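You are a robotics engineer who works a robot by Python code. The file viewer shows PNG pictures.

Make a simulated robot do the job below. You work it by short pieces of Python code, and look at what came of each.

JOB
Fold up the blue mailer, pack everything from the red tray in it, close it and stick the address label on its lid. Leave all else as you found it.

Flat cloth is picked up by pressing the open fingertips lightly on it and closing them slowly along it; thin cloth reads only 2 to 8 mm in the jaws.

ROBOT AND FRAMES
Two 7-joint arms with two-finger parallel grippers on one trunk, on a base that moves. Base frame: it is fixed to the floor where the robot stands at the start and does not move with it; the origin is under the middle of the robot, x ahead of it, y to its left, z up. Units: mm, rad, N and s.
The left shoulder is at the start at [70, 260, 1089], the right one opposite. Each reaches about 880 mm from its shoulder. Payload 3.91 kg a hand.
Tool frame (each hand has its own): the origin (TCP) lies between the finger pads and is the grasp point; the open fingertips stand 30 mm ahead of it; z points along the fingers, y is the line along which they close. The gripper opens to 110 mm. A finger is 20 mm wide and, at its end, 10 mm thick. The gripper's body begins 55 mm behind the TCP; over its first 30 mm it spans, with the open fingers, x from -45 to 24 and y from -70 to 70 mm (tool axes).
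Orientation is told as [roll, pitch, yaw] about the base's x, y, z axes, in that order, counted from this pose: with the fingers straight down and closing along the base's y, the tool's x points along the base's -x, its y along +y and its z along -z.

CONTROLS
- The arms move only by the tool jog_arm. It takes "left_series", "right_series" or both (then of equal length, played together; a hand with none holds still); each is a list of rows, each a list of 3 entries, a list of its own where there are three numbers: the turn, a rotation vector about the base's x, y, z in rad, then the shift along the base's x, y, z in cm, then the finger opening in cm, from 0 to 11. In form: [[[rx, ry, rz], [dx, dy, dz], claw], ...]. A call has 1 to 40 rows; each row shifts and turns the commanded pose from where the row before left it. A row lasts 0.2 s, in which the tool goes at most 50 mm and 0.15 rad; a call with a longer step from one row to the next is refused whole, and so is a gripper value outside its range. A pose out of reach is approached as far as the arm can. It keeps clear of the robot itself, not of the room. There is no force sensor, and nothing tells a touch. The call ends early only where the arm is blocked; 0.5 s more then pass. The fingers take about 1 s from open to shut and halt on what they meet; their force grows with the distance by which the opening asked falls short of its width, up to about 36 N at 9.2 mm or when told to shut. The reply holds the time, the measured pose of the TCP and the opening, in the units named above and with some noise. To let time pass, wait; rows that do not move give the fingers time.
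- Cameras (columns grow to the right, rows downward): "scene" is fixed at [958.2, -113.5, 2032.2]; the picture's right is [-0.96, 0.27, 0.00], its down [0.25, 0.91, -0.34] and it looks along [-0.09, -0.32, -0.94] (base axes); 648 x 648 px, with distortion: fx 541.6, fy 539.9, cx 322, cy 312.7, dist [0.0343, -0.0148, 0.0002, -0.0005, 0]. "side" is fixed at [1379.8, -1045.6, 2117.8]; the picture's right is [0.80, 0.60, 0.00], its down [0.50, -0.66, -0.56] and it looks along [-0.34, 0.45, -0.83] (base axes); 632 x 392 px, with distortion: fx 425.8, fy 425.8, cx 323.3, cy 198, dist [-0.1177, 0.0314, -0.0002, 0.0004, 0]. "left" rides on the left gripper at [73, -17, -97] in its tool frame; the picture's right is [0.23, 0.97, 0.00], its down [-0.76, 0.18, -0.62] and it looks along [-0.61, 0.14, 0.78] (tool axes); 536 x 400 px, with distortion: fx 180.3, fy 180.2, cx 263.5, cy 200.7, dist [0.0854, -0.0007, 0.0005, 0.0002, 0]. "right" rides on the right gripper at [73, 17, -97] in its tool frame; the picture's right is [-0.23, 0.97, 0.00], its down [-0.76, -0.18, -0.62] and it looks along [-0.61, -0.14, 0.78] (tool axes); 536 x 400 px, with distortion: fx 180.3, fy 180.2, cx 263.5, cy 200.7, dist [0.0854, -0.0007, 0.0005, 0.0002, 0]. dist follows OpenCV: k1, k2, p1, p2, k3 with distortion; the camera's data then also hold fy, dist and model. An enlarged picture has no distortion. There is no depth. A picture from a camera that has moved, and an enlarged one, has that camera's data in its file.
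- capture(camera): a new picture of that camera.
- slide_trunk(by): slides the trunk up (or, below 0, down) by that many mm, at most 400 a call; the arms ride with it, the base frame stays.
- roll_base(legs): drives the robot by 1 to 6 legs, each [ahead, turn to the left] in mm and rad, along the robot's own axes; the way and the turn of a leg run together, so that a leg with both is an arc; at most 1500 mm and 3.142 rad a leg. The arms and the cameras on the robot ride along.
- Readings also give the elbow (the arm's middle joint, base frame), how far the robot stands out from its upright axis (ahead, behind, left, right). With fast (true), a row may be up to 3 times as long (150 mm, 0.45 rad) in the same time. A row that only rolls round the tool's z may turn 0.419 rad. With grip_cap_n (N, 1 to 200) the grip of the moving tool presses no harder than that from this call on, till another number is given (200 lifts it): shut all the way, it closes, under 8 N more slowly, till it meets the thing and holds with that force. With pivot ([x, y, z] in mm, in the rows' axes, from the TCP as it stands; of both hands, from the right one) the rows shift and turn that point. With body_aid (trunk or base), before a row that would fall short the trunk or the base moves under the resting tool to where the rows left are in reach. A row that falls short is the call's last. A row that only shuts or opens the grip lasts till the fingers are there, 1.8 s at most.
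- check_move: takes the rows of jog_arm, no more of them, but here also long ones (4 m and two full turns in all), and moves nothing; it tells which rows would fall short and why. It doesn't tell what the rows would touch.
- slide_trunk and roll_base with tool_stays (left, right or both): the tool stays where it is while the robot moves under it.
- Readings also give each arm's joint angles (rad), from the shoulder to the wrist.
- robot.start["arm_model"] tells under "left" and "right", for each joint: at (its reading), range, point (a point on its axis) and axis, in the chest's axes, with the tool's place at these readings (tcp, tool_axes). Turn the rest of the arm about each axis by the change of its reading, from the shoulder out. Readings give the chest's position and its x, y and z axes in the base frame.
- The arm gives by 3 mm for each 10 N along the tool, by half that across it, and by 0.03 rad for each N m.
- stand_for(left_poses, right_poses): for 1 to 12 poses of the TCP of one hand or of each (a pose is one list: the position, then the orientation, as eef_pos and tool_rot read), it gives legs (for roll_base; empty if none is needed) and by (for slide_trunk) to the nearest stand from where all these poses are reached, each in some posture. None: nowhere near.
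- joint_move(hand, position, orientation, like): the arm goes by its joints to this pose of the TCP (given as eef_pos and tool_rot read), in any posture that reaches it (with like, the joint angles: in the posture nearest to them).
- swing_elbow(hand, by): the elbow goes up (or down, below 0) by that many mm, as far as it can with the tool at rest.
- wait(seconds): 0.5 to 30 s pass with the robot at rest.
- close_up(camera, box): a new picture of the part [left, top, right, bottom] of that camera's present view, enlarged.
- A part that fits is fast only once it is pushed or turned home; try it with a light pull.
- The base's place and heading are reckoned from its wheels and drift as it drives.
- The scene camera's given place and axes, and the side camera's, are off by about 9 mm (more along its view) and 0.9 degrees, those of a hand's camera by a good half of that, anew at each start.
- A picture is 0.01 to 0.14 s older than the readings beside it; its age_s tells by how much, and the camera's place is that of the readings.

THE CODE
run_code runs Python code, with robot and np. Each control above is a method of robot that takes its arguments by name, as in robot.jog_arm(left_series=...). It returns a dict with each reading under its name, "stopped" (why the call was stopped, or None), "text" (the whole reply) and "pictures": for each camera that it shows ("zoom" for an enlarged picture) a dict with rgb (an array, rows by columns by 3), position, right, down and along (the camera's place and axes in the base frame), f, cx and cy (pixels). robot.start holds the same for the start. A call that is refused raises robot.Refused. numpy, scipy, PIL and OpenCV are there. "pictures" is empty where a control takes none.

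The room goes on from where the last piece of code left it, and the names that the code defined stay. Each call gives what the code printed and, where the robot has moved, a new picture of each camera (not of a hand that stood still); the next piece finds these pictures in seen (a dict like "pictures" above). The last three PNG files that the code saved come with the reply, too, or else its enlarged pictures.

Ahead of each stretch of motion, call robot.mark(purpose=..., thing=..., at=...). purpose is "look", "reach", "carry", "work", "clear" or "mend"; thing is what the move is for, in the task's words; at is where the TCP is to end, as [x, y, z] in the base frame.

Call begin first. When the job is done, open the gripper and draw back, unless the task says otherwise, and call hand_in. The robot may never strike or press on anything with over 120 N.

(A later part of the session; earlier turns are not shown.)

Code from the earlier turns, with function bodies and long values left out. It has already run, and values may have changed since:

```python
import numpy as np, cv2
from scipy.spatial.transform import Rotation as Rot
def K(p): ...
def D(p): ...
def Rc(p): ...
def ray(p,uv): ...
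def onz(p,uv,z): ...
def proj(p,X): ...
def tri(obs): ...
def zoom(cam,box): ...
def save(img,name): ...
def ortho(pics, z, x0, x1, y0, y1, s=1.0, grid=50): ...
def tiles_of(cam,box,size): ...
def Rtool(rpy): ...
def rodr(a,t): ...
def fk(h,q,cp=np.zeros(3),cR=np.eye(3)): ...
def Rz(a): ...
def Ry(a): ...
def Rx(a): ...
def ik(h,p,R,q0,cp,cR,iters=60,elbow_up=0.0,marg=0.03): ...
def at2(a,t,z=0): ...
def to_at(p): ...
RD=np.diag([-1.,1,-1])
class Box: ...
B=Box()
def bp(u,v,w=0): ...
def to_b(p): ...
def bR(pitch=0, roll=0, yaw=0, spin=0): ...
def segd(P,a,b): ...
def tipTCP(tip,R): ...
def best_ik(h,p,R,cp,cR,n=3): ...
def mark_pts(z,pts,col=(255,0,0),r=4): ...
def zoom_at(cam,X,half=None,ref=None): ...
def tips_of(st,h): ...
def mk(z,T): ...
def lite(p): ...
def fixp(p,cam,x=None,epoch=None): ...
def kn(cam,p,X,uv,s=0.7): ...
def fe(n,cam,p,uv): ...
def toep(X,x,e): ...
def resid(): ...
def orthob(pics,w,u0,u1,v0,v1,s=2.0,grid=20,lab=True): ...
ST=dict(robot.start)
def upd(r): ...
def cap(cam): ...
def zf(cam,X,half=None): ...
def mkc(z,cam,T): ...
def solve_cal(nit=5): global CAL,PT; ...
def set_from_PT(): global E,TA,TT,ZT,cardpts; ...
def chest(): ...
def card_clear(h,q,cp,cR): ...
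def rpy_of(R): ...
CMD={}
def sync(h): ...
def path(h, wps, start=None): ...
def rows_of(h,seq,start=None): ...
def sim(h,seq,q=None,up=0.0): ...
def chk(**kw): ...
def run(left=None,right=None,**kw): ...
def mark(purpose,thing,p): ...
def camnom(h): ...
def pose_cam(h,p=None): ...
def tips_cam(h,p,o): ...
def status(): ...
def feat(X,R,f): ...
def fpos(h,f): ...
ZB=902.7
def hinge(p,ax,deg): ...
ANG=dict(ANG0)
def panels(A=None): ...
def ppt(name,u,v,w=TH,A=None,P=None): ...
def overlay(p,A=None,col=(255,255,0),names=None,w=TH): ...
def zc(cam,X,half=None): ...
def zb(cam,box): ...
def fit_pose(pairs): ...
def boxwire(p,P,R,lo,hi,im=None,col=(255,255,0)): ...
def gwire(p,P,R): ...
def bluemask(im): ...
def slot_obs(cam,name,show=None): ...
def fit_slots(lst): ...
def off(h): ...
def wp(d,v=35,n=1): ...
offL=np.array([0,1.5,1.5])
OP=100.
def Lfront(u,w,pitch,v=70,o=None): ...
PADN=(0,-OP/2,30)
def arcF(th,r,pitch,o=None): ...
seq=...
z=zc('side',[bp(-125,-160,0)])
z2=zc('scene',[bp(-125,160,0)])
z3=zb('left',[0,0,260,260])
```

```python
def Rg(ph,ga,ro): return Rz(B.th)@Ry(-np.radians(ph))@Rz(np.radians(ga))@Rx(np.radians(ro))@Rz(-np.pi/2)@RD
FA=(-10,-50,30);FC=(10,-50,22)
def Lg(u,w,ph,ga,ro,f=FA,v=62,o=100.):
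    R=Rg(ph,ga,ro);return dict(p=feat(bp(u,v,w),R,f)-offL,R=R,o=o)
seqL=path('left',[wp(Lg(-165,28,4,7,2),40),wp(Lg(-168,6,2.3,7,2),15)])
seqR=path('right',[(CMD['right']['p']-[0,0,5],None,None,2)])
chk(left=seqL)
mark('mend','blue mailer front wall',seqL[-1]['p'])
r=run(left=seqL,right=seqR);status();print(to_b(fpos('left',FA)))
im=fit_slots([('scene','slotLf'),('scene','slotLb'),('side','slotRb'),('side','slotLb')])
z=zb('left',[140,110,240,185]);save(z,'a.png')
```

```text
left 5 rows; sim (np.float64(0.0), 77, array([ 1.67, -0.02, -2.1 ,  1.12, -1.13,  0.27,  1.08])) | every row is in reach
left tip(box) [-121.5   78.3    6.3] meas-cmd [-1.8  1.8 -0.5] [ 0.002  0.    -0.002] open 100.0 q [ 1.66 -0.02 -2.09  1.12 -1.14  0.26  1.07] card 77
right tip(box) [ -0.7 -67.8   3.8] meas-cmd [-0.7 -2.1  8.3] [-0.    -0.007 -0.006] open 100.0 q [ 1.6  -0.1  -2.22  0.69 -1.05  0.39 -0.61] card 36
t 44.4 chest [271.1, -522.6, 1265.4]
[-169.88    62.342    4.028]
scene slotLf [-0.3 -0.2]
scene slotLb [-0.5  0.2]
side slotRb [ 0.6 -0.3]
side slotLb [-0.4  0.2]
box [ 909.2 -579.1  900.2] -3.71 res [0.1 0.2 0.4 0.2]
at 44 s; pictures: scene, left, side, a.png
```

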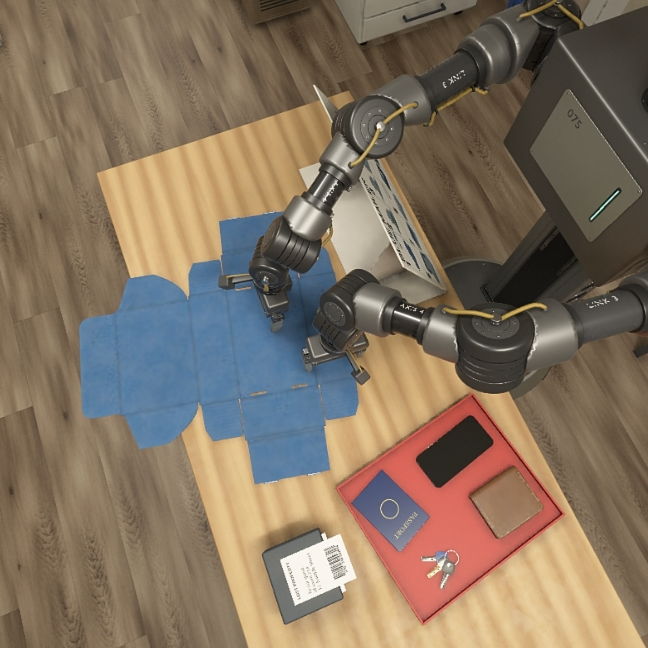

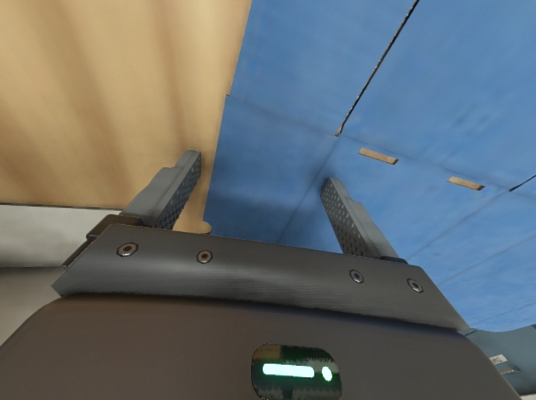

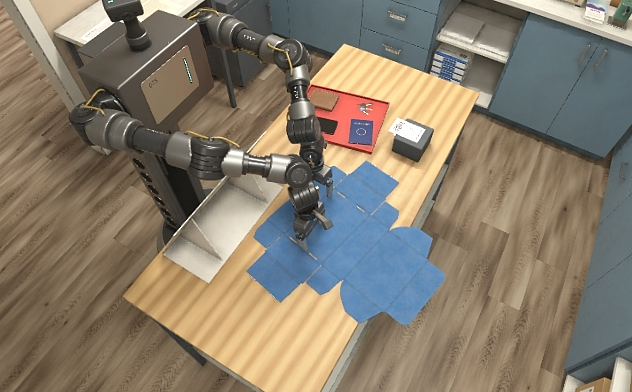

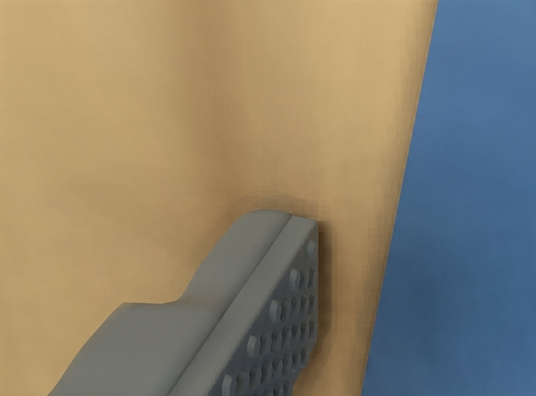

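```python
e=to_b(onz(z,[(421,80),(364.5,380)],ZB));print(e)
ue=e[:,0].mean()+1.8   # commanded u at first touch
def gait(Lg,ue,FA,FC,rad=83):
    s=[Lg(ue-4,-0.7,2.3,7,2),Lg(ue+0.5,-0.7,2.3,7,2),Lg(ue+3.8,-0.7,2.3,7,2),
       Lg(ue+4.6,4.5,2.3,7,-6),Lg(ue+5.4,8,2.3,7,-14),Lg(ue+6.2,11.5,2.3,7,-22),Lg(ue+7.3,14.5,4,0,-22)]
    for th,d,ph,ro in [(14,7,9,-19),(21,7.7,14,-14),(29,8.4,19,-9),(37,9,23,-4),(45,9.6,25,0)]:
        t=np.radians(th);s.append(Lg(ue+rad+d-rad*np.cos(t),rad*np.sin(t)+2,ph,-1.5,ro,FC,v=62+21.5))
    return s
seq=gait(Lg,ue,FA,FC)
for a,b in zip([CMD['left']]+seq,seq): print(round(np.linalg.norm(a['p']-b['p']),1),round(Rot.from_matrix(a['R']@b['R'].T).magnitude(),3),to_b(b['p']+b['R']@FA+offL).round(1),to_b(b['p']+b['R']@(10,-50,30)+offL).round(1))
chk(left=seq)
```

```text
[[-162.942  104.734    2.5  ]
 [-162.761   57.213    2.5  ]]
7.3 0.004 [-165.1   62.    -0.7] [-167.5   81.8   -0.1]
4.5 0.0 [-160.6   62.    -0.7] [-163.    81.8   -0.1]
3.3 0.0 [-157.3   62.    -0.7] [-159.7   81.8   -0.1]
5.5 0.14 [-156.5   62.     4.5] [-158.8   81.7    2.3]
4.1 0.14 [-155.7   62.     8. ] [-157.8   81.3    3.1]
3.7 0.14 [-154.9   62.    11.5] [-156.8   80.4    3.9]
8.1 0.126 [-153.8   62.    14.5] [-153.2   80.5    7. ]
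12.0 0.106 [-152.   62.   21.] [-150.5   80.9   14.6]
13.4 0.125 [-147.7   62.2   28.8] [-146.    81.6   24.2]
14.0 0.125 [-141.2   62.5   37.5] [-139.7   82.2   34.8]
12.7 0.113 [-133.3   63.    45.7] [-132.2   82.9   44.6]
11.8 0.079 [-124.2   63.5   53.2] [-123.8   83.5   53.4]
left 12 rows; sim (np.float64(0.0), 61, array([ 1.76,  0.13, -2.  ,  1.46, -0.99, -0.16,  1.1 ])) | every row is in reach
at 44 s; pictures: scene, side
```

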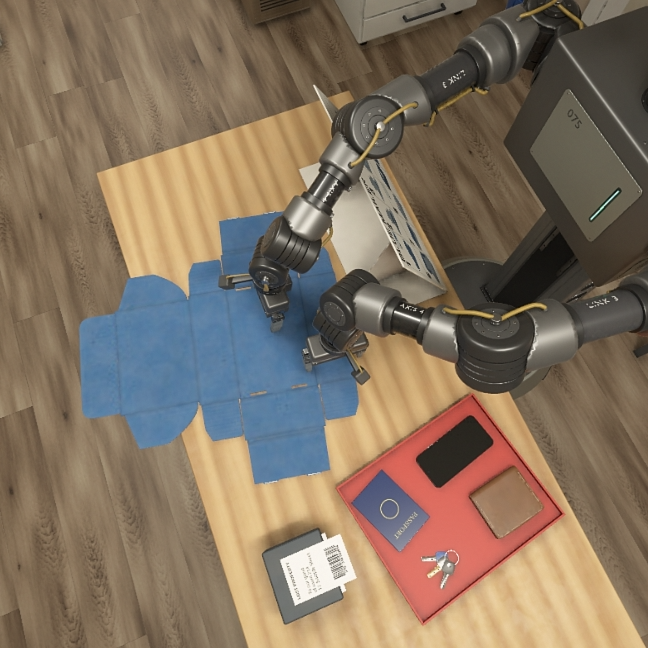

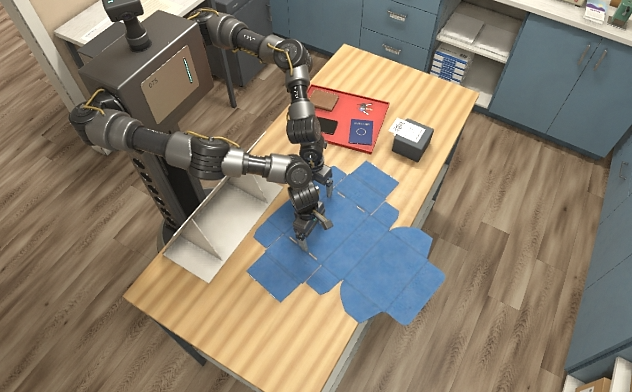

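```python
seq=[Lg(ue-6,-0.7,2.3,7,2)]+seq
mark('work','blue mailer front wall',seq[-1]['p'])
r=run(left=seq);status();print(to_b(fpos('left',FC)))
im=fit_slots([('scene','slotLf'),('scene','slotLb'),('side','slotRb'),('side','slotLb')])
z=zb('left',[100,60,300,210]);save(z,'a.png')
```

```text
left tip(box) [-79.6  72.5  71.9] meas-cmd [-0.9  1.9 -1. ] [-0.001 -0.002  0.   ] open 100.0 q [ 1.76  0.14 -2.    1.47 -1.   -0.18  1.1 ] card 61
right tip(box) [ -0.1 -67.3   3.1] meas-cmd [ 0.3 -1.9  7.6] [ 0.001 -0.007 -0.009] open 99.9 q [ 1.6  -0.1  -2.22  0.69 -1.04  0.39 -0.61] card 37
t 47.6 chest [271.0, -522.7, 1267.7]
[-127.967   83.744   58.053]
scene slotLf [4.3 0.3]
scene slotLb [ 4. -1.]
side slotRb [ 0.4 -1.3]
side slotLb [ 4.  -1.1]
box [ 911.3 -580.   900.2] -4.62 res [0.2 0.1 0.2 0.1]
at 48 s; pictures: scene, left, side, a.png
```

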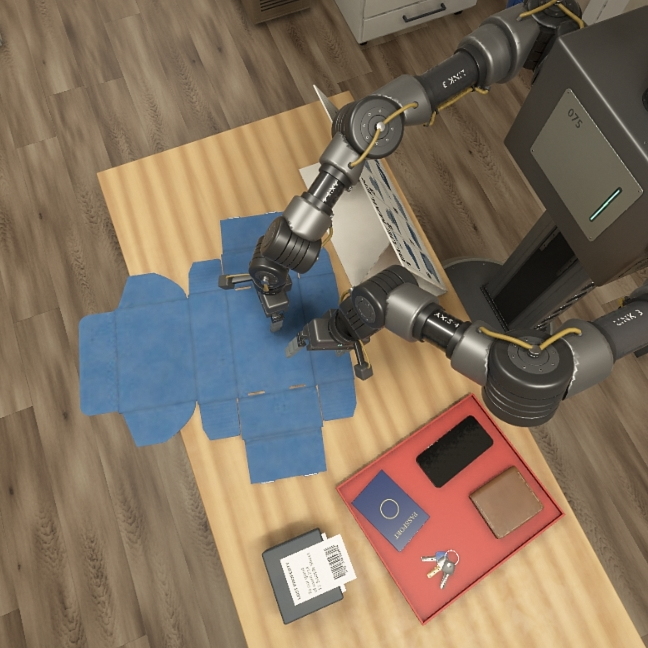

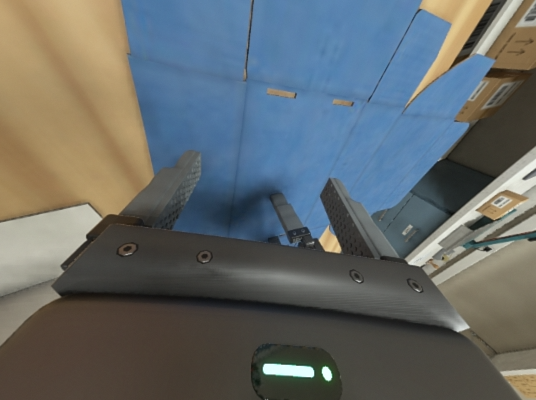

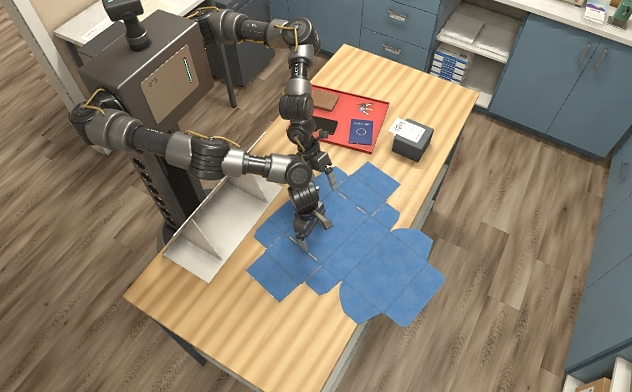

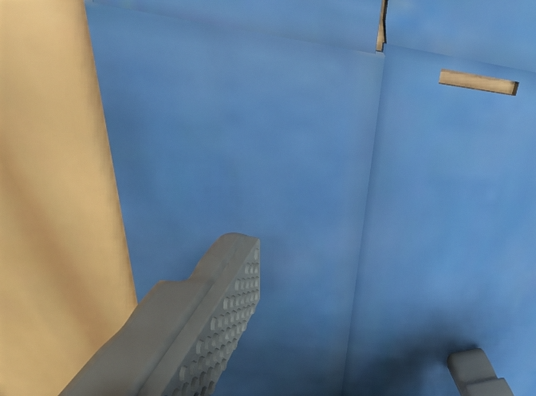

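```python
def Lp(u,w,ph=2.3,v=45,o=104.,ocmd=None):
    R=Rg(ph,0,0);return dict(p=feat(bp(u,v,w),R,(0,-o/2,30))-offL,R=R,o=o if ocmd is None else ocmd)
seq=path('left',[wp(Lp(-163,25,6),30),wp(Lp(-166,6),15),wp(Lp(-166,-0.5),4)])
chk(left=seq)
mark('mend','blue mailer front wall',seq[-1]['p'])
r=run(left=seq);status();print(to_b(fpos('left',(0,-52,30))))
seq=[Lp(-166,-0.5,ocmd=0.)]
r=run(left=seq,grip_cap_n=4);status();print(to_b(fpos('left',(0,-ST['left_opening']/2,30))))
im=fit_slots([('scene','slotLf'),('scene','slotLb'),('side','slotRb'),('side','slotLb')])
zA=zb('left',[140,60,300,260]);save(zA,'a.png')
```

```text
left 7 rows; sim (np.float64(0.0), 63, array([ 1.62, -0.09, -2.08,  1.  , -1.13,  0.29,  0.92])) | every row is in reach
left tip(box) [-114.1   45.7    1.6] meas-cmd [-0.1  2.1  1.5] [ 0.003 -0.001 -0.004] open 103.8 q [ 1.62 -0.08 -2.06  1.01 -1.14  0.27  0.91] card 65
right tip(box) [ -1.3 -66.9   3. ] meas-cmd [ 0.3 -1.9  7.6] [ 0.001 -0.008 -0.009] open 99.9 q [ 1.6  -0.1  -2.22  0.68 -1.04  0.39 -0.61] card 37
t 49.3 chest [270.9, -522.8, 1267.8]
[-166.105   45.864   -0.531]
left tip(box) [-117.8   45.7    1.1] meas-cmd [-3.3  2.3  1. ] [ 0.004  0.01  -0.005] open 90.3 q [ 1.62 -0.08 -2.06  1.   -1.15  0.28  0.9 ] card 65
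right tip(box) [ -1.3 -67.6   5.2] meas-cmd [ 0.1 -2.6  9.8] [ 0.001 -0.012 -0.009] open 100.0 q [ 1.59 -0.1  -2.22  0.69 -1.04  0.38 -0.61] card 37
t 54.5 chest [271.1, -523.4, 1268.3]
[-162.88    45.874   -0.229]
scene slotLf [0.3 0.1]
scene slotLb [0.  0.1]
side slotRb [ 0.1 -0.3]
side slotLb [ 0.1 -0.1]
box [ 911.4 -580.1  900.2] -4.66 res [0.2 0.2 0.2 0. ]
at 56 s; pictures: scene, left, side, a.png
```

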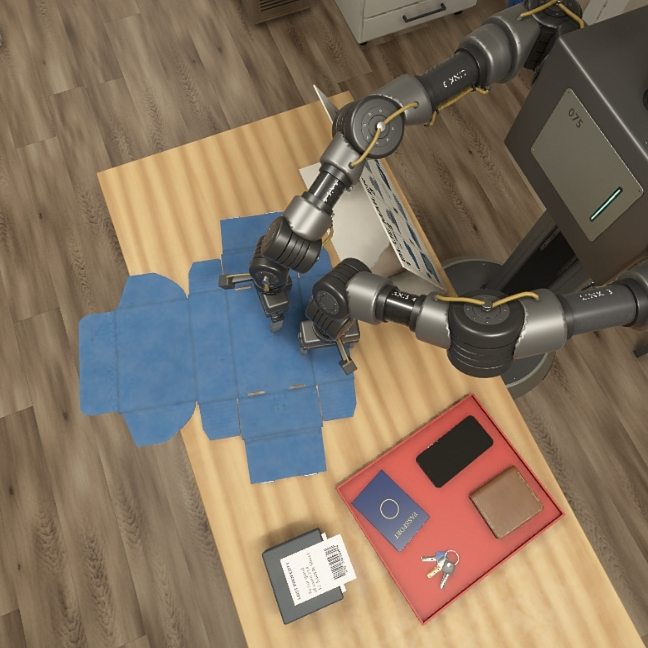

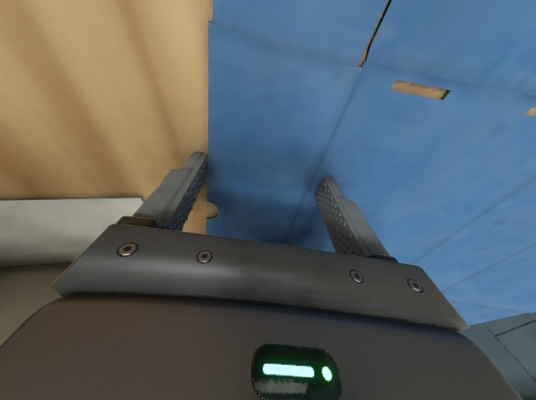

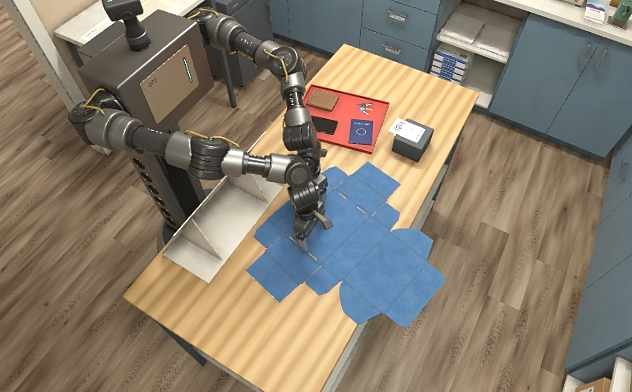

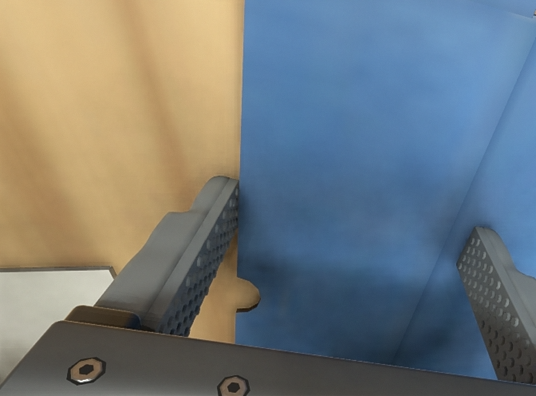

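```python
p0=CMD['left']['p'].copy();Rl=CMD['left']['R'].copy()
def arcd(th,rad=83):
    t=np.radians(th);return Rz(B.th)@np.array([rad*(1-np.cos(t)),0,rad*np.sin(t)])
seq=[dict(p=p0+arcd(t)+[0,0,1],R=Rl,o=0.) for t in (2,6,10,14)]
mark('work','blue mailer front wall',p0+arcd(90))
r=run(left=seq);status();print(to_b(fpos('left',(0,-ST['left_opening']/2,30))))
zA=zb('left',[140,60,300,260]);save(zA,'a.png')
```

```text
left tip(box) [-114.4   46.5   20.6] meas-cmd [-2.3  3.1 -0.6] [ 0.005  0.011 -0.005] open 90.6 q [ 1.66 -0.08 -2.05  1.01 -1.18  0.3   0.9 ] card 74
right tip(box) [ -1.3 -67.5   5.3] meas-cmd [ 0.3 -2.5  9.9] [ 0.    -0.01  -0.011] open 99.8 q [ 1.59 -0.1  -2.22  0.69 -1.04  0.38 -0.61] card 37
t 57.0 chest [271.4, -523.1, 1268.3]
[-159.715   46.69    19.25 ]
at 57 s; pictures: scene, left, side, a.png
```

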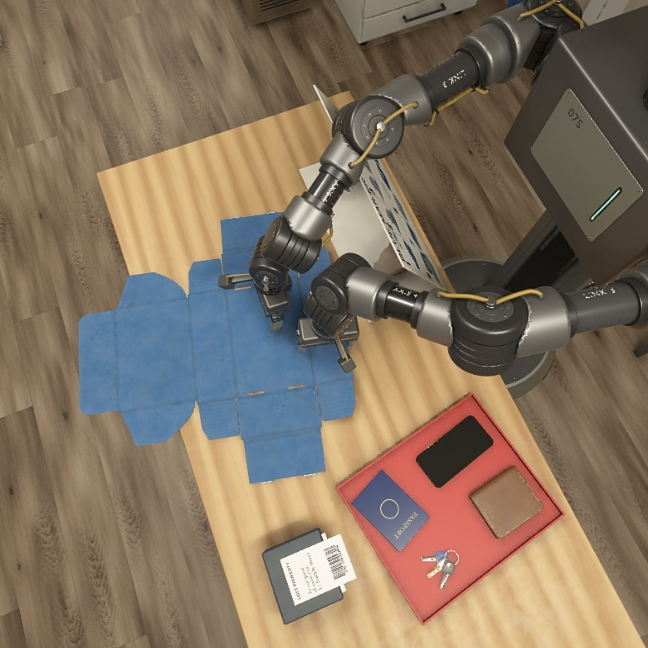

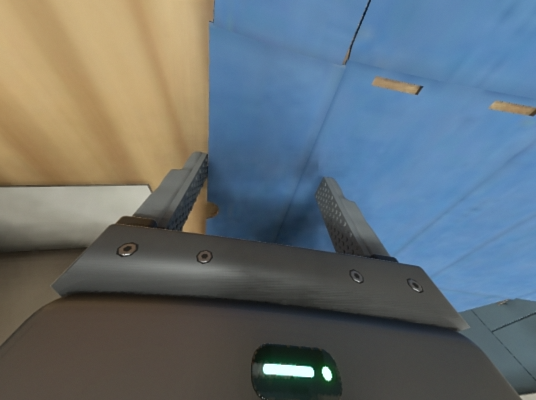

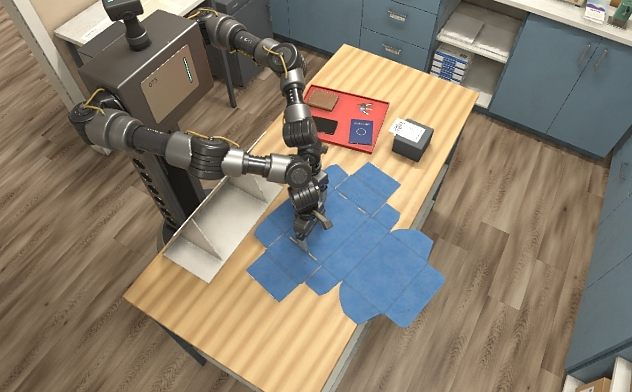

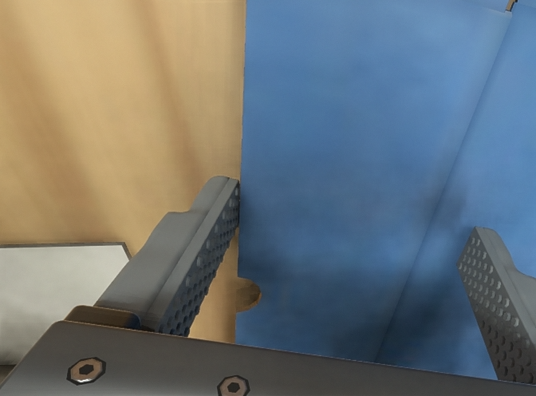

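```python
seq=[dict(p=p0+arcd(t)+[0,0,1],R=Rl,o=0.) for t in (20,27,34,41,48)]
r=run(left=seq);status();print(to_b(fpos('left',(0,-ST['left_opening']/2,30))))
zA=zb('left',[140,60,300,260]);save(zA,'a.png')
```

```text
left tip(box) [-86.6  44.7  63.5] meas-cmd [0.1 1.1 0.8] [ 0.002  0.001 -0.003] open 73.9 q [ 1.71 -0.16 -2.09  0.83 -1.22  0.44  0.8 ] card 95
right tip(box) [ -0.5 -67.    4.8] meas-cmd [ 1.2 -2.1  9.3] [ 0.001 -0.008 -0.011] open 99.8 q [ 1.6  -0.1  -2.22  0.68 -1.04  0.39 -0.61] card 37
t 60.8 chest [271.0, -523.7, 1267.8]
[-123.569   44.726   61.838]
at 61 s; pictures: scene, left, side, a.png
```

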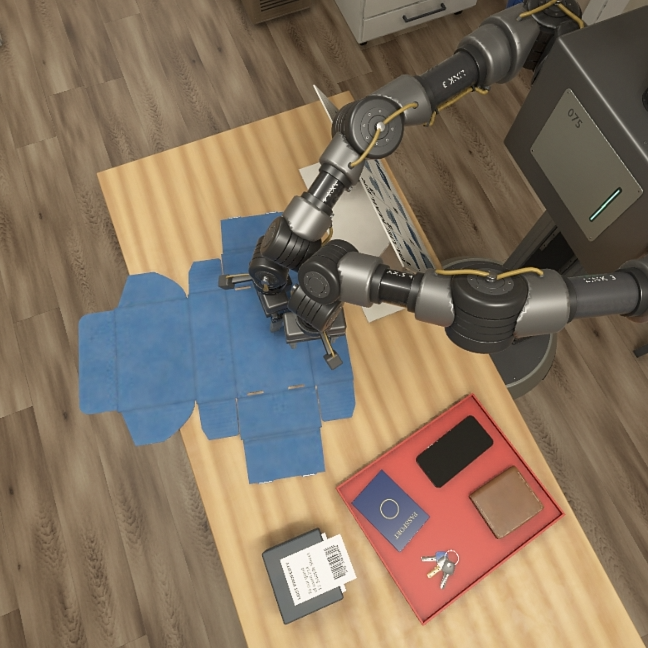

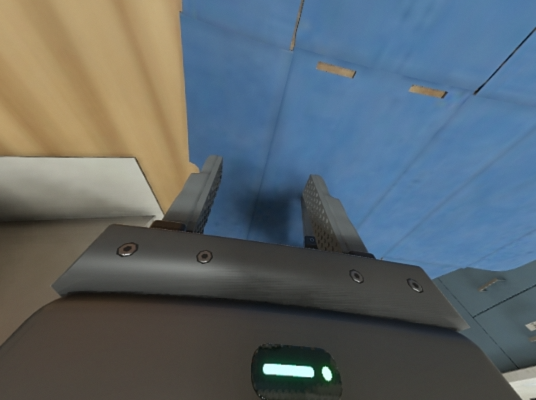

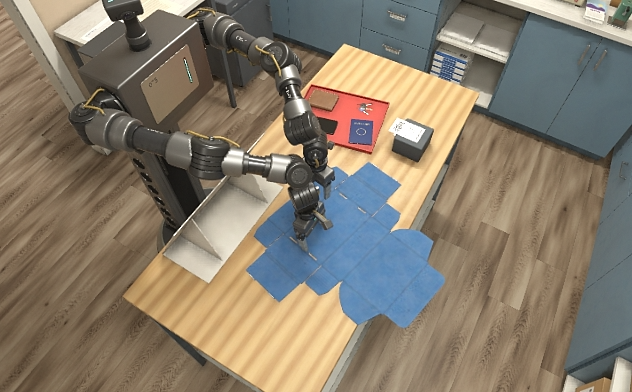

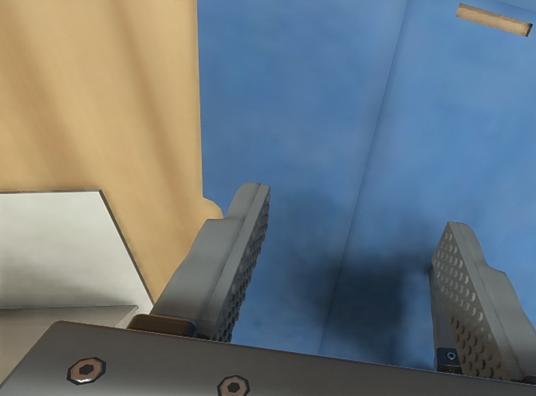

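```python
rr=robot.capture(camera='left');print({k:v for k,v in rr.items() if k!='pictures'})
im=fit_slots([('scene','slotLf'),('scene','slotLb'),('side','slotRb'),('side','slotLb')])
z=zc('side',[bp(-125,-160,0)]);z3=zb('left',[100,0,400,260])
save(np.hstack([z['rgb'],overlay(z)]),'a.png');save(np.hstack([z3['rgb'],overlay(z3)]),'c.png')
```

```text
{'stopped': None, 'text': 'taken', 'taken': ''}
scene slotLf [2.  0.3]
scene slotLb [ 1.7 -0.2]
side slotRb [ 0.2 -0.7]
side slotLb [ 1.8 -0.3]
box [ 912.3 -580.4  900.2] -5.05 res [0.2 0.2 0.4 0.1]
at 64 s; pictures: a.png, c.png
```

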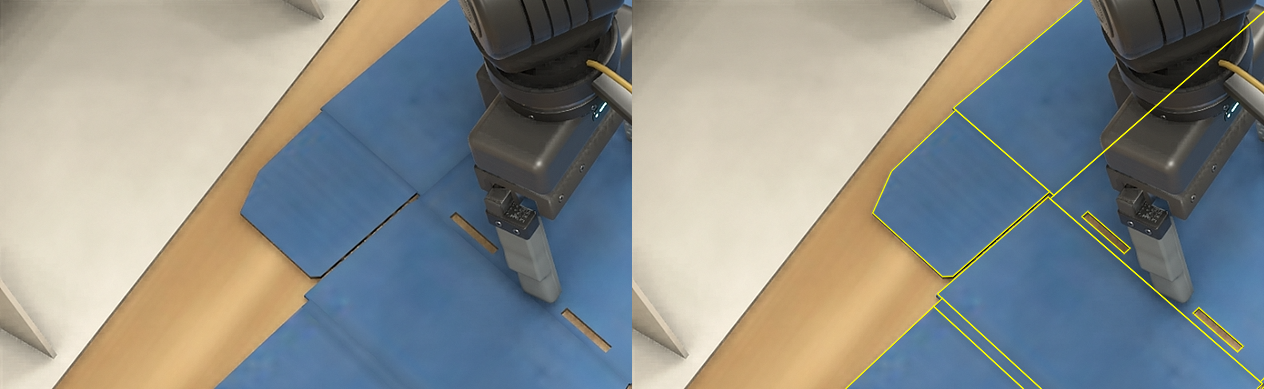

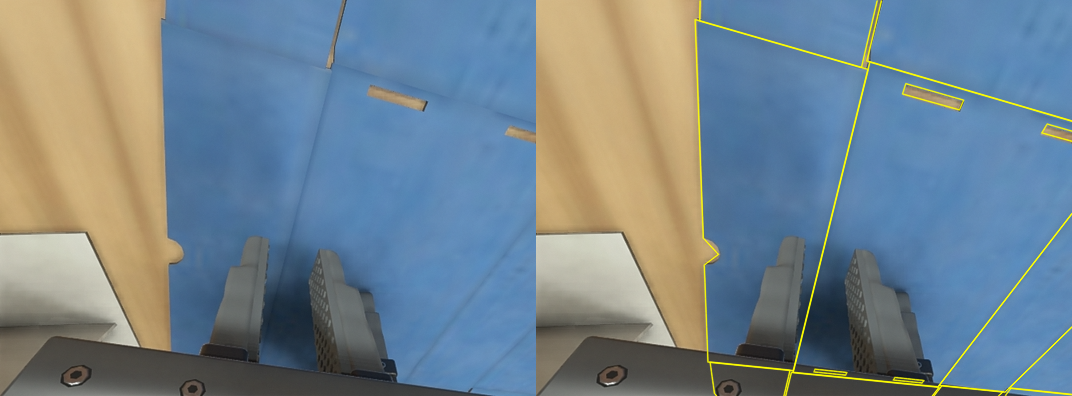

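```python
def Rs(ph,ga,ro): return Rz(B.th)@Ry(-np.radians(ph))@Rz(np.radians(ga))@Rx(np.radians(ro))@Rz(np.pi)@RD
F1=(10,-45,30);F2=(10,45,30)
def Ls(u,w,ph,ga,ro,f=F1,v=113,o=80.):
    R=Rs(ph,ga,ro);return dict(p=feat(bp(u,v,w),R,f)-offL,R=R,o=o)
offL=np.array([0,1.5,0.5])
a=Ls(-171,30,0,-3,-1);a['R']=bR(spin=-160)
seq=path('left',[wp(a,30),wp(Ls(-170,6,0,-3,-1),15)])
chk(left=seq)
mark('mend','blue mailer front wall',seq[-1]['p'])
r=run(left=seq,grip_cap_n=200);status();print(to_b(fpos('left',F1)),to_b(fpos('left',F2)))
z=zb('left',[160,90,380,254]);save(z,'a.png')
```

```text
left 12 rows; sim (np.float64(0.0), 47, array([ 1.8 ,  0.03, -2.29,  1.46, -0.86,  0.31, -0.41])) | every row is in reach
left tip(box) [-182.7   69.8    7.5] meas-cmd [-0.3  2.6  1.2] [ 0.005 -0.001 -0.004] open 79.9 q [ 1.76  0.05 -2.23  1.46 -0.94  0.27 -0.44] card 48
right tip(box) [ -1.  -67.    4.8] meas-cmd [ 1.2 -2.2  9.3] [ 0.001 -0.008 -0.01 ] open 99.8 q [ 1.59 -0.1  -2.22  0.68 -1.04  0.39 -0.61] card 37
t 68.3 chest [271.6, -523.3, 1269.8]
[-170.155  114.202    6.915] [-175.239   24.353    8.067]
at 68 s; pictures: scene, left, side, a.png
```

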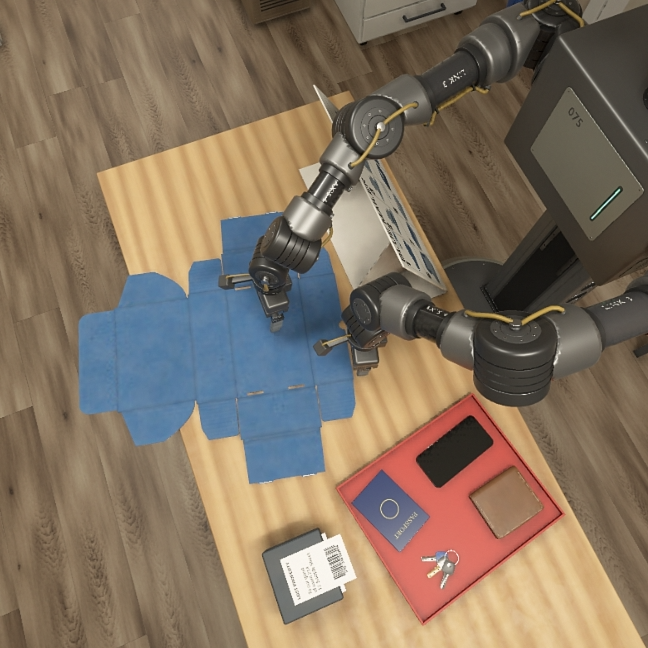

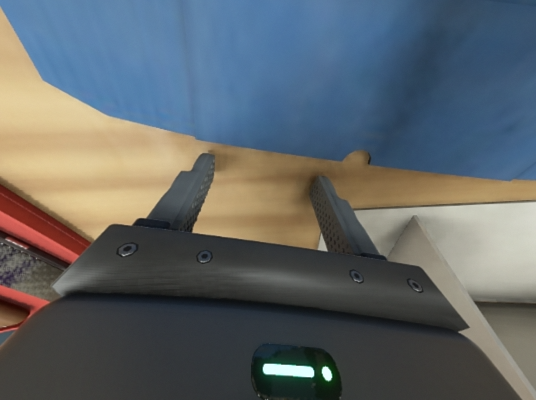

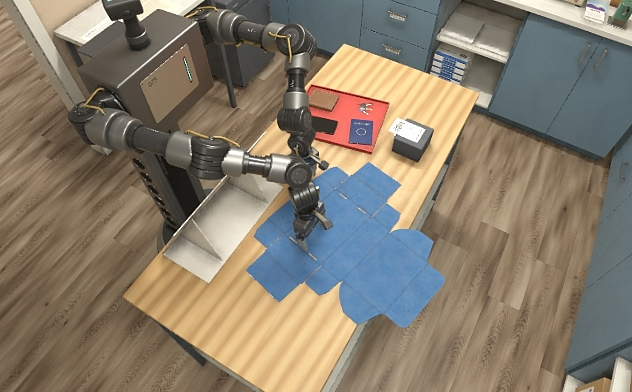

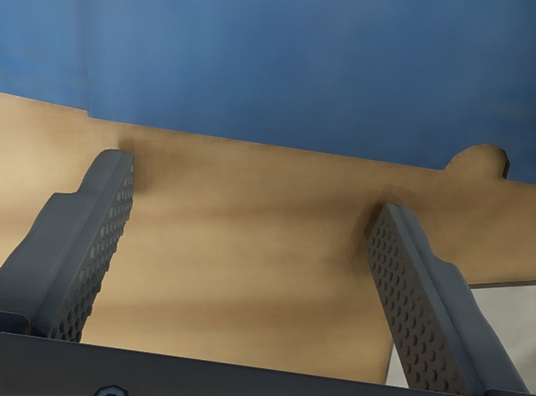

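```python
e=to_b(onz(z,[(92,116.5),(443,169)],ZB));print(e)
ue=e[0,0]+0.4
C2=(10,45,19)
seq=[Ls(ue-6,-2.5,0,-3,-1),Ls(ue-3,-2.5,0,-3,-1),Ls(ue+1,-2.5,0,-3,-1),Ls(ue+4,-2.5,0,-3,-1),
     Ls(ue+5,6,0,-3,3.5),Ls(ue+6.3,13,0,-3,7.7),Ls(ue+6,13.5,0,1.2,7.7)]
for th,d,ph,ro in [(14,5.8,6,6),(21,6.3,13,3),(29,6.8,20,0),(37,7.3,26,0),(45,7.8,30,0)]:
    t=np.radians(th);seq.append(Ls(ue+83+d-83*np.cos(t),83*np.sin(t)+0.5,ph,2,ro,C2,v=24.5))
for a,b in zip([CMD['left']]+seq,seq): print(round(np.linalg.norm(a['p']-b['p']),1),round(Rot.from_matrix(a['R']@b['R'].T).magnitude(),3),to_b(b['p']+b['R']@F1+offL).round(1),to_b(b['p']+b['R']@F2+offL).round(1),to_b(b['p']+b['R']@(-10,45,30)+offL).round(1))
chk(left=seq)
```

```text
[[-162.917  123.267    2.5  ]
 [-163.45    11.738    2.5  ]]
8.6 0.0 [-168.5  113.    -2.5] [-173.2   23.1   -0.9] [-193.2   24.2   -0.9]
3.0 0.0 [-165.5  113.    -2.5] [-170.2   23.1   -0.9] [-190.2   24.2   -0.9]
4.0 0.0 [-161.5  113.    -2.5] [-166.2   23.1   -0.9] [-186.2   24.2   -0.9]
3.0 0.0 [-158.5  113.    -2.5] [-163.2   23.1   -0.9] [-183.2   24.2   -0.9]
5.5 0.079 [-157.5  113.     6. ] [-162.2   23.3    0.5] [-182.2   24.3    0.5]
4.1 0.073 [-156.2  113.    13. ] [-160.9   23.9    0.9] [-180.9   25.     0.9]
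3.4 0.073 [-156.5  113.    13.5] [-154.6   23.8    1.4] [-174.6   23.4    1.4]
6.8 0.111 [-157.2  115.1   18.7] [-153.1   25.6    9.7] [-173.    25.     7.6]
5.9 0.135 [-152.4  114.9   23.4] [-148.3   25.1   19.5] [-167.7   24.4   15. ]
7.5 0.135 [-144.5  114.4   29.3] [-141.5   24.5   30.4] [-160.3   23.8   23.6]
9.5 0.105 [-136.5  114.4   39.2] [-133.7   24.5   40.6] [-151.6   23.8   31.8]
10.4 0.07 [-127.6  114.4   48.1] [-124.9   24.5   49.7] [-142.2   23.8   39.7]
left 12 rows; sim (np.float64(0.0), 25, array([ 1.81,  0.14, -2.21,  1.76, -0.81, -0.38, -0.21])) | every row is in reach
at 68 s; pictures: scene, side
```

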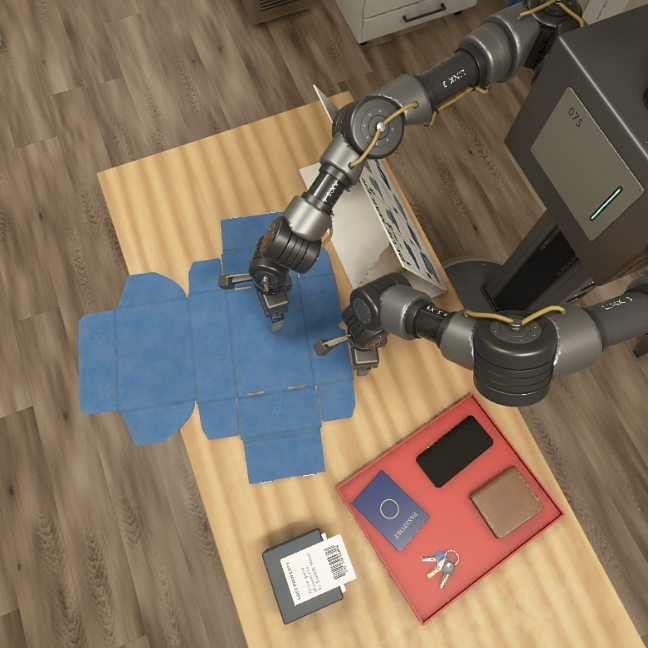

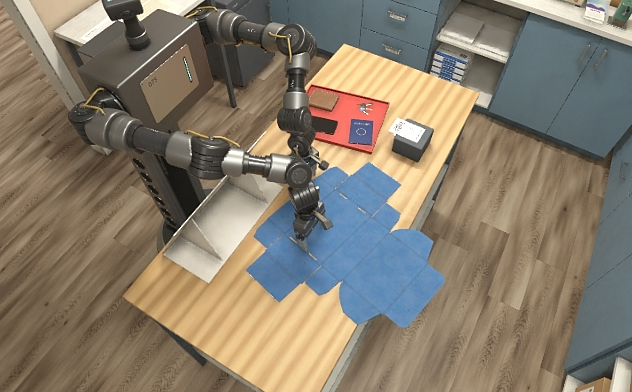

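```python
seq=seq[:7]
for th,d,ph,ro in [(14,5.8,5,6),(21,6.3,11,3),(29,6.8,17,0),(37,7.3,22,0),(45,7.8,25,0)]:
    t=np.radians(th);seq.append(Ls(ue+83+d-83*np.cos(t),83*np.sin(t)+0.5,ph,2,ro,C2,v=24.5))
print(sim('left',seq))
mark('work','blue mailer front wall',seq[-1]['p'])
r=run(left=seq);status()
z=zb('left',[110,40,430,280]);save(z,'a.png')
```

```text
(np.float64(0.0), 29, array([ 1.82,  0.13, -2.2 ,  1.7 , -0.84, -0.25, -0.24]))
left tip(box) [-136.9   68.4   44.3] meas-cmd [-0.7  0.9  0.5] [-0.003  0.003  0.003] open 79.9 q [ 1.79  0.16 -2.12  1.71 -0.91 -0.27 -0.26] card 31
right tip(box) [ -1.1 -67.2   4.8] meas-cmd [ 1.1 -2.4  9.3] [ 0.001 -0.007 -0.009] open 99.8 q [ 1.6  -0.1  -2.22  0.69 -1.05  0.39 -0.61] card 36
t 71.0 chest [271.4, -523.5, 1264.5]
at 71 s; pictures: scene, left, side, a.png
```

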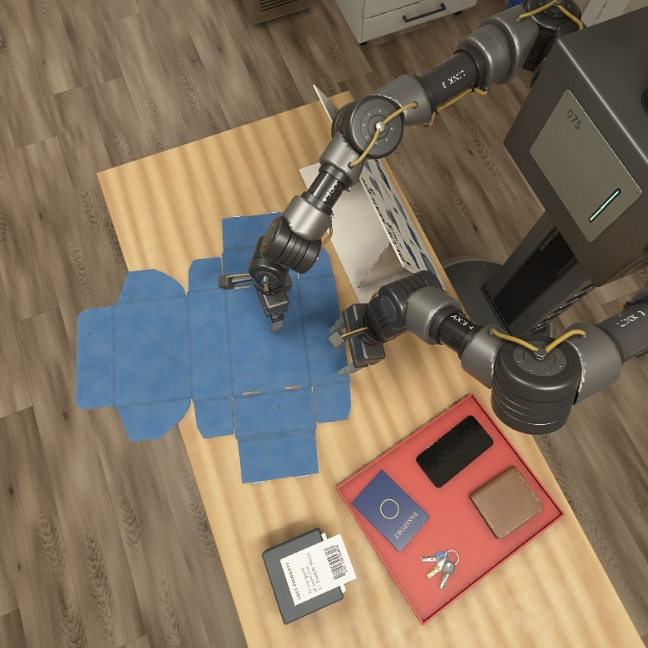

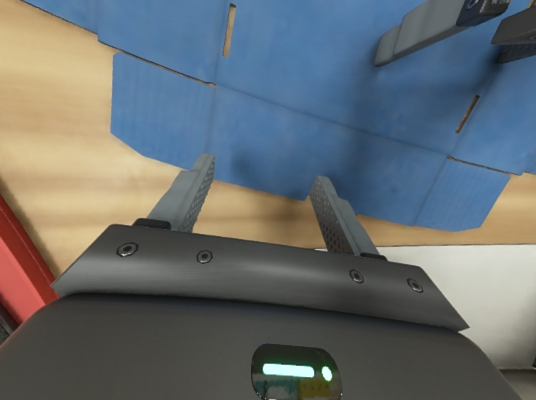

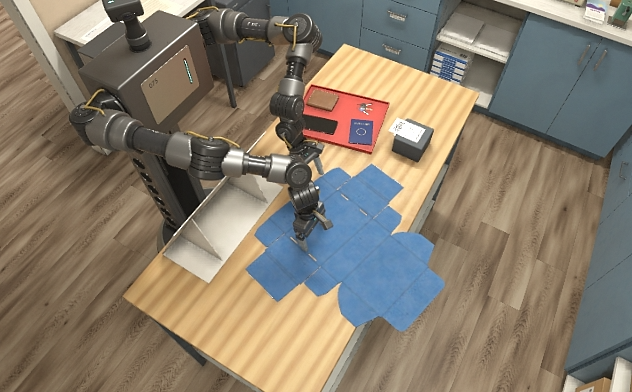

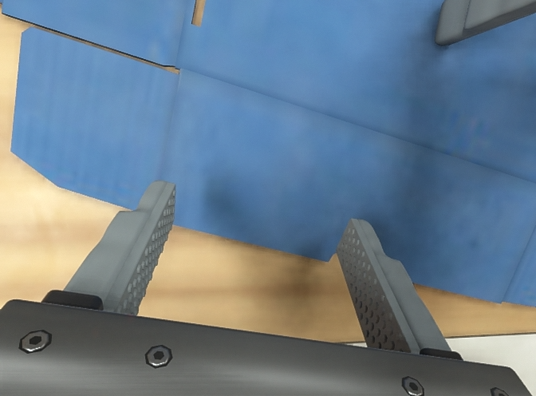

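```python
im=fit_slots([('scene','slotLf'),('scene','slotLb'),('side','slotRb'),('side','slotLb')])
if im is not None: save(im,'b.png')
z=zc('scene',[bp(0,120,0)]);save(overlay(z),'a.png')
status()
```

```text
scene slotLf [8.3 0.4]
scene slotLb [ 8.1 -2. ]
side slotRb [ 1.4 -2.4]
side slotLb [ 8.2 -2. ]
box [ 916.8 -582.3  900.2] -6.7 res [0.1 0.2 0.4 0.2]
left tip(box) [-143.7   65.1   44.3] meas-cmd [-0.7  0.9  0.5] [-0.003  0.003  0.003] open 79.9 q [ 1.79  0.16 -2.12  1.71 -0.91 -0.27 -0.26] card 31
right tip(box) [ -4.  -66.5   4.8] meas-cmd [ 1.1 -2.4  9.3] [ 0.001 -0.007 -0.009] open 99.8 q [ 1.6  -0.1  -2.22  0.69 -1.05  0.39 -0.61] card 36
t 71.0 chest [271.4, -523.5, 1264.5]
at 71 s; pictures: b.png, a.png
```

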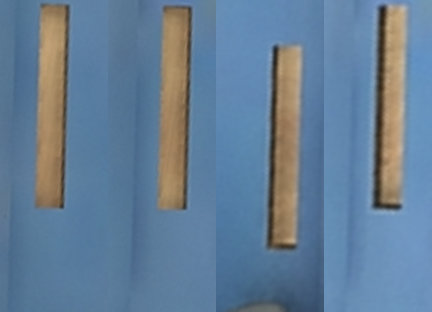

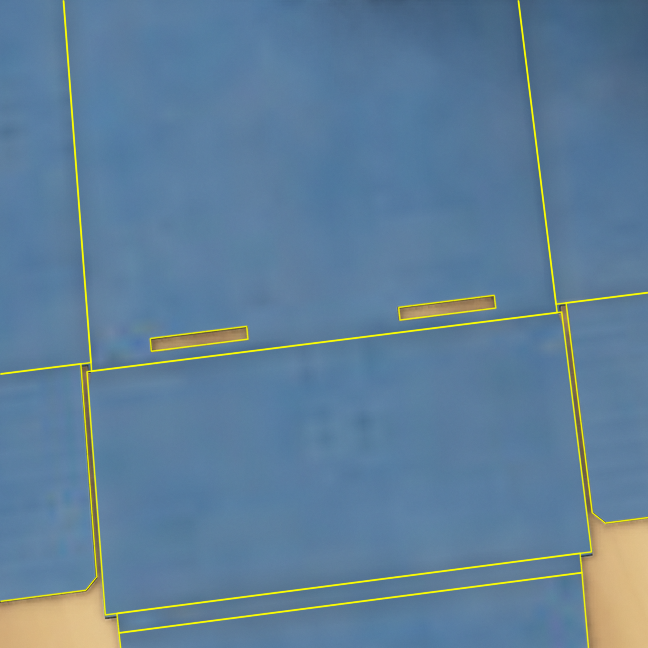

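```python
offL=np.array([0,1.5,0.5])
def arcd(th,rad=83):
    t=np.radians(th);return Rz(B.th)@np.array([rad*(1-np.cos(t)),0,rad*np.sin(t)])
for o,ph in [(90,2.3),(76,2.8)]:
  for v in (45,60):
    s=[Lp(-81-80*np.cos(np.radians(t)),80*np.sin(np.radians(t)),ph,v,o) for t in (0,30,60,80,95)]
    print(o,v,sim('left',path('left',[wp(s[0])])+s))
```

```text
90 45 (np.float64(37.5), 26, array([ 1.61, -0.37, -2.54,  0.22, -1.18,  0.96,  0.59]))
90 60 (np.float64(28.5), 28, array([ 1.61, -0.37, -2.54,  0.23, -1.17,  0.96,  0.58]))
76 45 (np.float64(13.4), 25, array([ 1.67, -0.37, -2.54,  0.39, -1.06,  0.9 ,  0.73]))
76 60 (np.float64(20.5), 28, array([ 1.64, -0.37, -2.54,  0.31, -1.12,  0.95,  0.65]))
at 71 s; pictures: none, as the robot has not moved
```

```python
def flip(u0,o,v=45):
    s=[]
    for t,ph in [(5,2.8),(16,2.8),(31,2.8),(47,4),(63,8),(78,13),(90,16),(96,17)]:
        t=np.radians(t);s.append(Lp(u0+80-80*np.cos(t),0.8+80*np.sin(t),ph,v,o,0.))
    return s
a=Lp(-166,25,4,o=92);a['R']=bR(spin=-110,pitch=5)
seq=path('left',[wp(a,30),wp(Lp(-166.5,7,2.8,o=92),15),wp(Lp(-166,-2,2.8,o=92),5)])
chk(left=seq+flip(-160,80))
mark('mend','blue mailer front wall',seq[-1]['p'])
r=run(left=seq);status();print(to_b(fpos('left',(0,-46,30))))
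z=zb('left',[140,60,300,260]);save(z,'a.png')
```

```text
left 22 rows; sim (np.float64(0.0), 28, array([ 1.69, -0.1 , -1.9 ,  0.83, -1.17,  0.13,  0.72])) | every row is in reach
left tip(box) [-121.6   45.     2.1] meas-cmd [-1.4  1.7  2.4] [-0.001  0.003  0.002] open 91.9 q [ 1.59 -0.06 -1.97  0.98 -1.21  0.2   0.82] card 70
right tip(box) [ -3.9 -66.5   4.8] meas-cmd [ 1.2 -2.4  9.4] [ 0.001 -0.008 -0.008] open 99.8 q [ 1.59 -0.1  -2.22  0.68 -1.04  0.39 -0.61] card 37
t 74.2 chest [271.9, -523.8, 1268.6]
[-167.515   44.881    0.024]
at 74 s; pictures: scene, left, side, a.png
```

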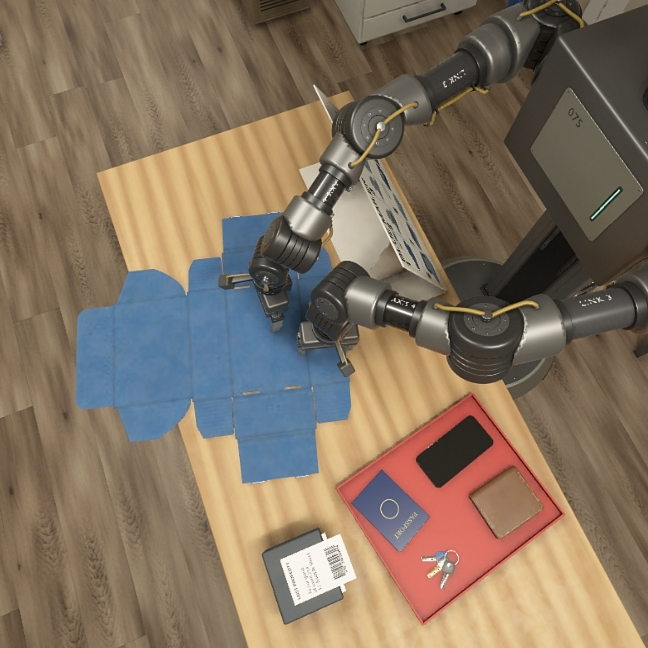

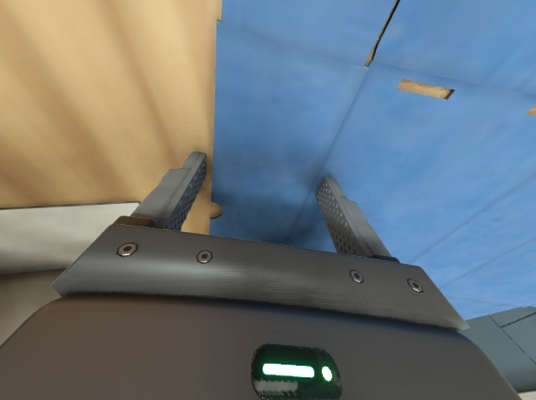

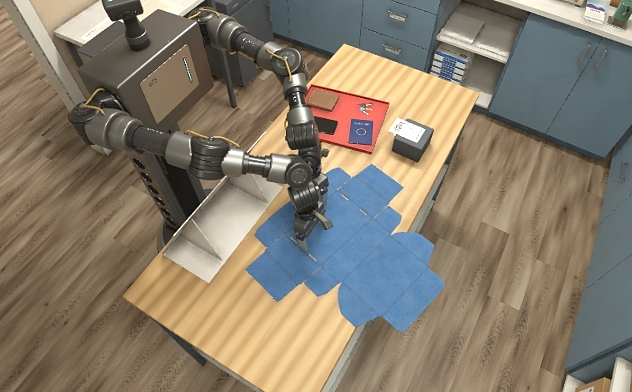

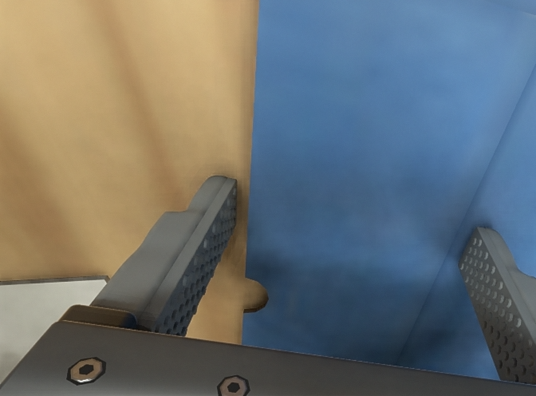

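```python
mark('work','blue mailer front wall',flip(-160,80)[-1]['p'])
r=run(left=[Lp(-163,-1.5,2.8,o=92),Lp(-161,-1.3,2.8,o=92)])
r=run(left=[Lp(-161,-1.3,2.8,o=92,ocmd=0.)],grip_cap_n=4)
o=ST['left_opening'];u0=-161+(92-o)/2;print(o,u0,ST['time'],to_b(ST['left_eef_pos']))
seq=flip(u0,o)
r=run(left=seq);print(ST['left_opening'],ST['time'])
pics1=r['pictures']
e=dict(seq[-1]);e['p']=e['p']+Rz(B.th)@np.array([-8,0,16]);e['o']=60.
r=run(left=[e],grip_cap_n=200);status()
save(np.hstack([pics1['left']['rgb'][:392],pics1['side']['rgb']]),'a.png')
```

```text
86.2 -158.1 80.1 [-120.901   45.708   32.   ]
73.7 82.4
left tip(box) [-35.3  45.8 109.1] meas-cmd [1.3 2.3 0.6] [-0.002  0.001 -0.004] open 59.7 q [ 1.73 -0.09 -1.92  0.88 -1.16  0.16  0.75] card 127
right tip(box) [ -3.8 -66.2   4.8] meas-cmd [ 1.3 -2.1  9.4] [ 0.001 -0.009 -0.009] open 99.9 q [ 1.59 -0.1  -2.22  0.68 -1.04  0.38 -0.61] card 37
t 83.1 chest [272.1, -523.5, 1268.4]
Traceback (most recent call last):
  File "code61", line 11, in <module>
    save(np.hstack([pics1['left']['rgb'][:392],pics1['side']['rgb']]),'a.png')
                    ~~~~~^^^^^^^^
KeyError: 'left'
at 83 s; pictures: scene, left, side
```

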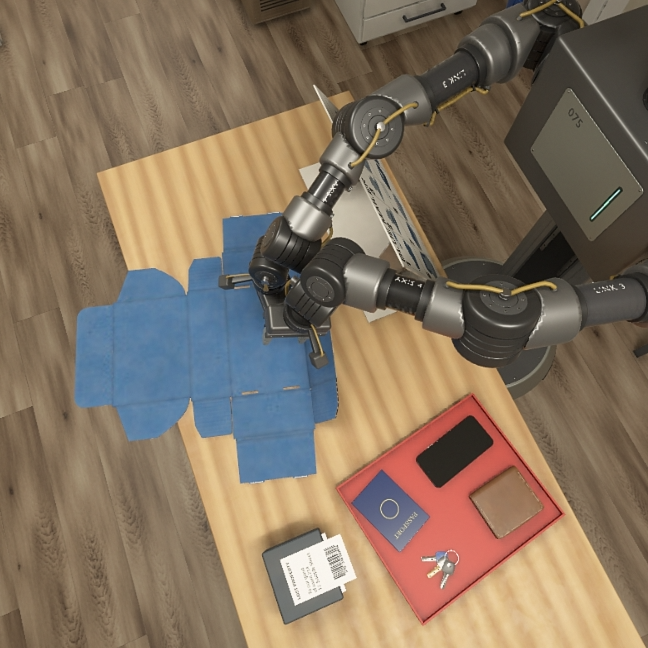

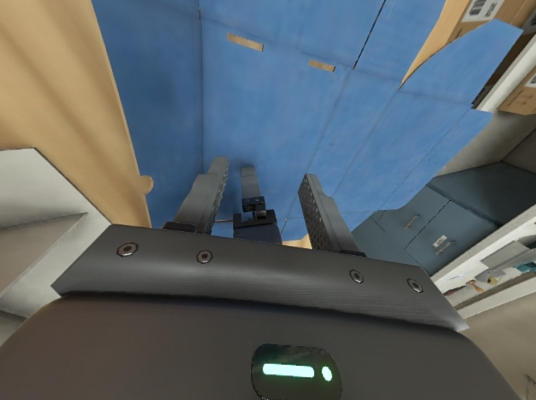

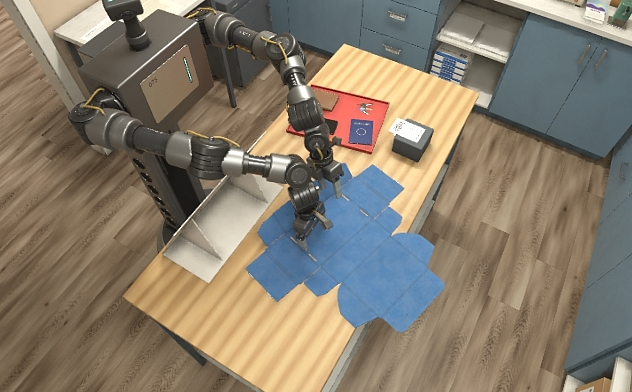

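```python
im=fit_slots([('scene','slotLf'),('scene','slotLb'),('side','slotRb'),('side','slotLb')])
z=zc('scene',[bp(-110,150,30)]);z2=zc('side',[bp(-110,-160,30)])
def sweep(z,key,vals,names):
    im=z['rgb'].copy()
    for v,c in zip(vals,[(255,0,0),(255,255,0),(0,255,0),(0,255,255),(255,0,255)]):
        im=overlay(dict(z,rgb=im),{key:v},c,names)
    return im
save(sweep(z,'F',[40,50,60],['F','eFL']),'a.png');save(sweep(z2,'F',[40,50,60],['F','eFR']),'b.png')
```

```text
scene slotLf [2.6 0.6]
scene slotLb [ 2.4 -0.1]
side slotRb [ 0.4 -0.5]
side slotLb [ 2.5 -0.1]
box [ 918.3 -582.5  900.2] -7.22 res [0.1 0.1 0.3 0.2]
at 83 s; pictures: a.png, b.png
```

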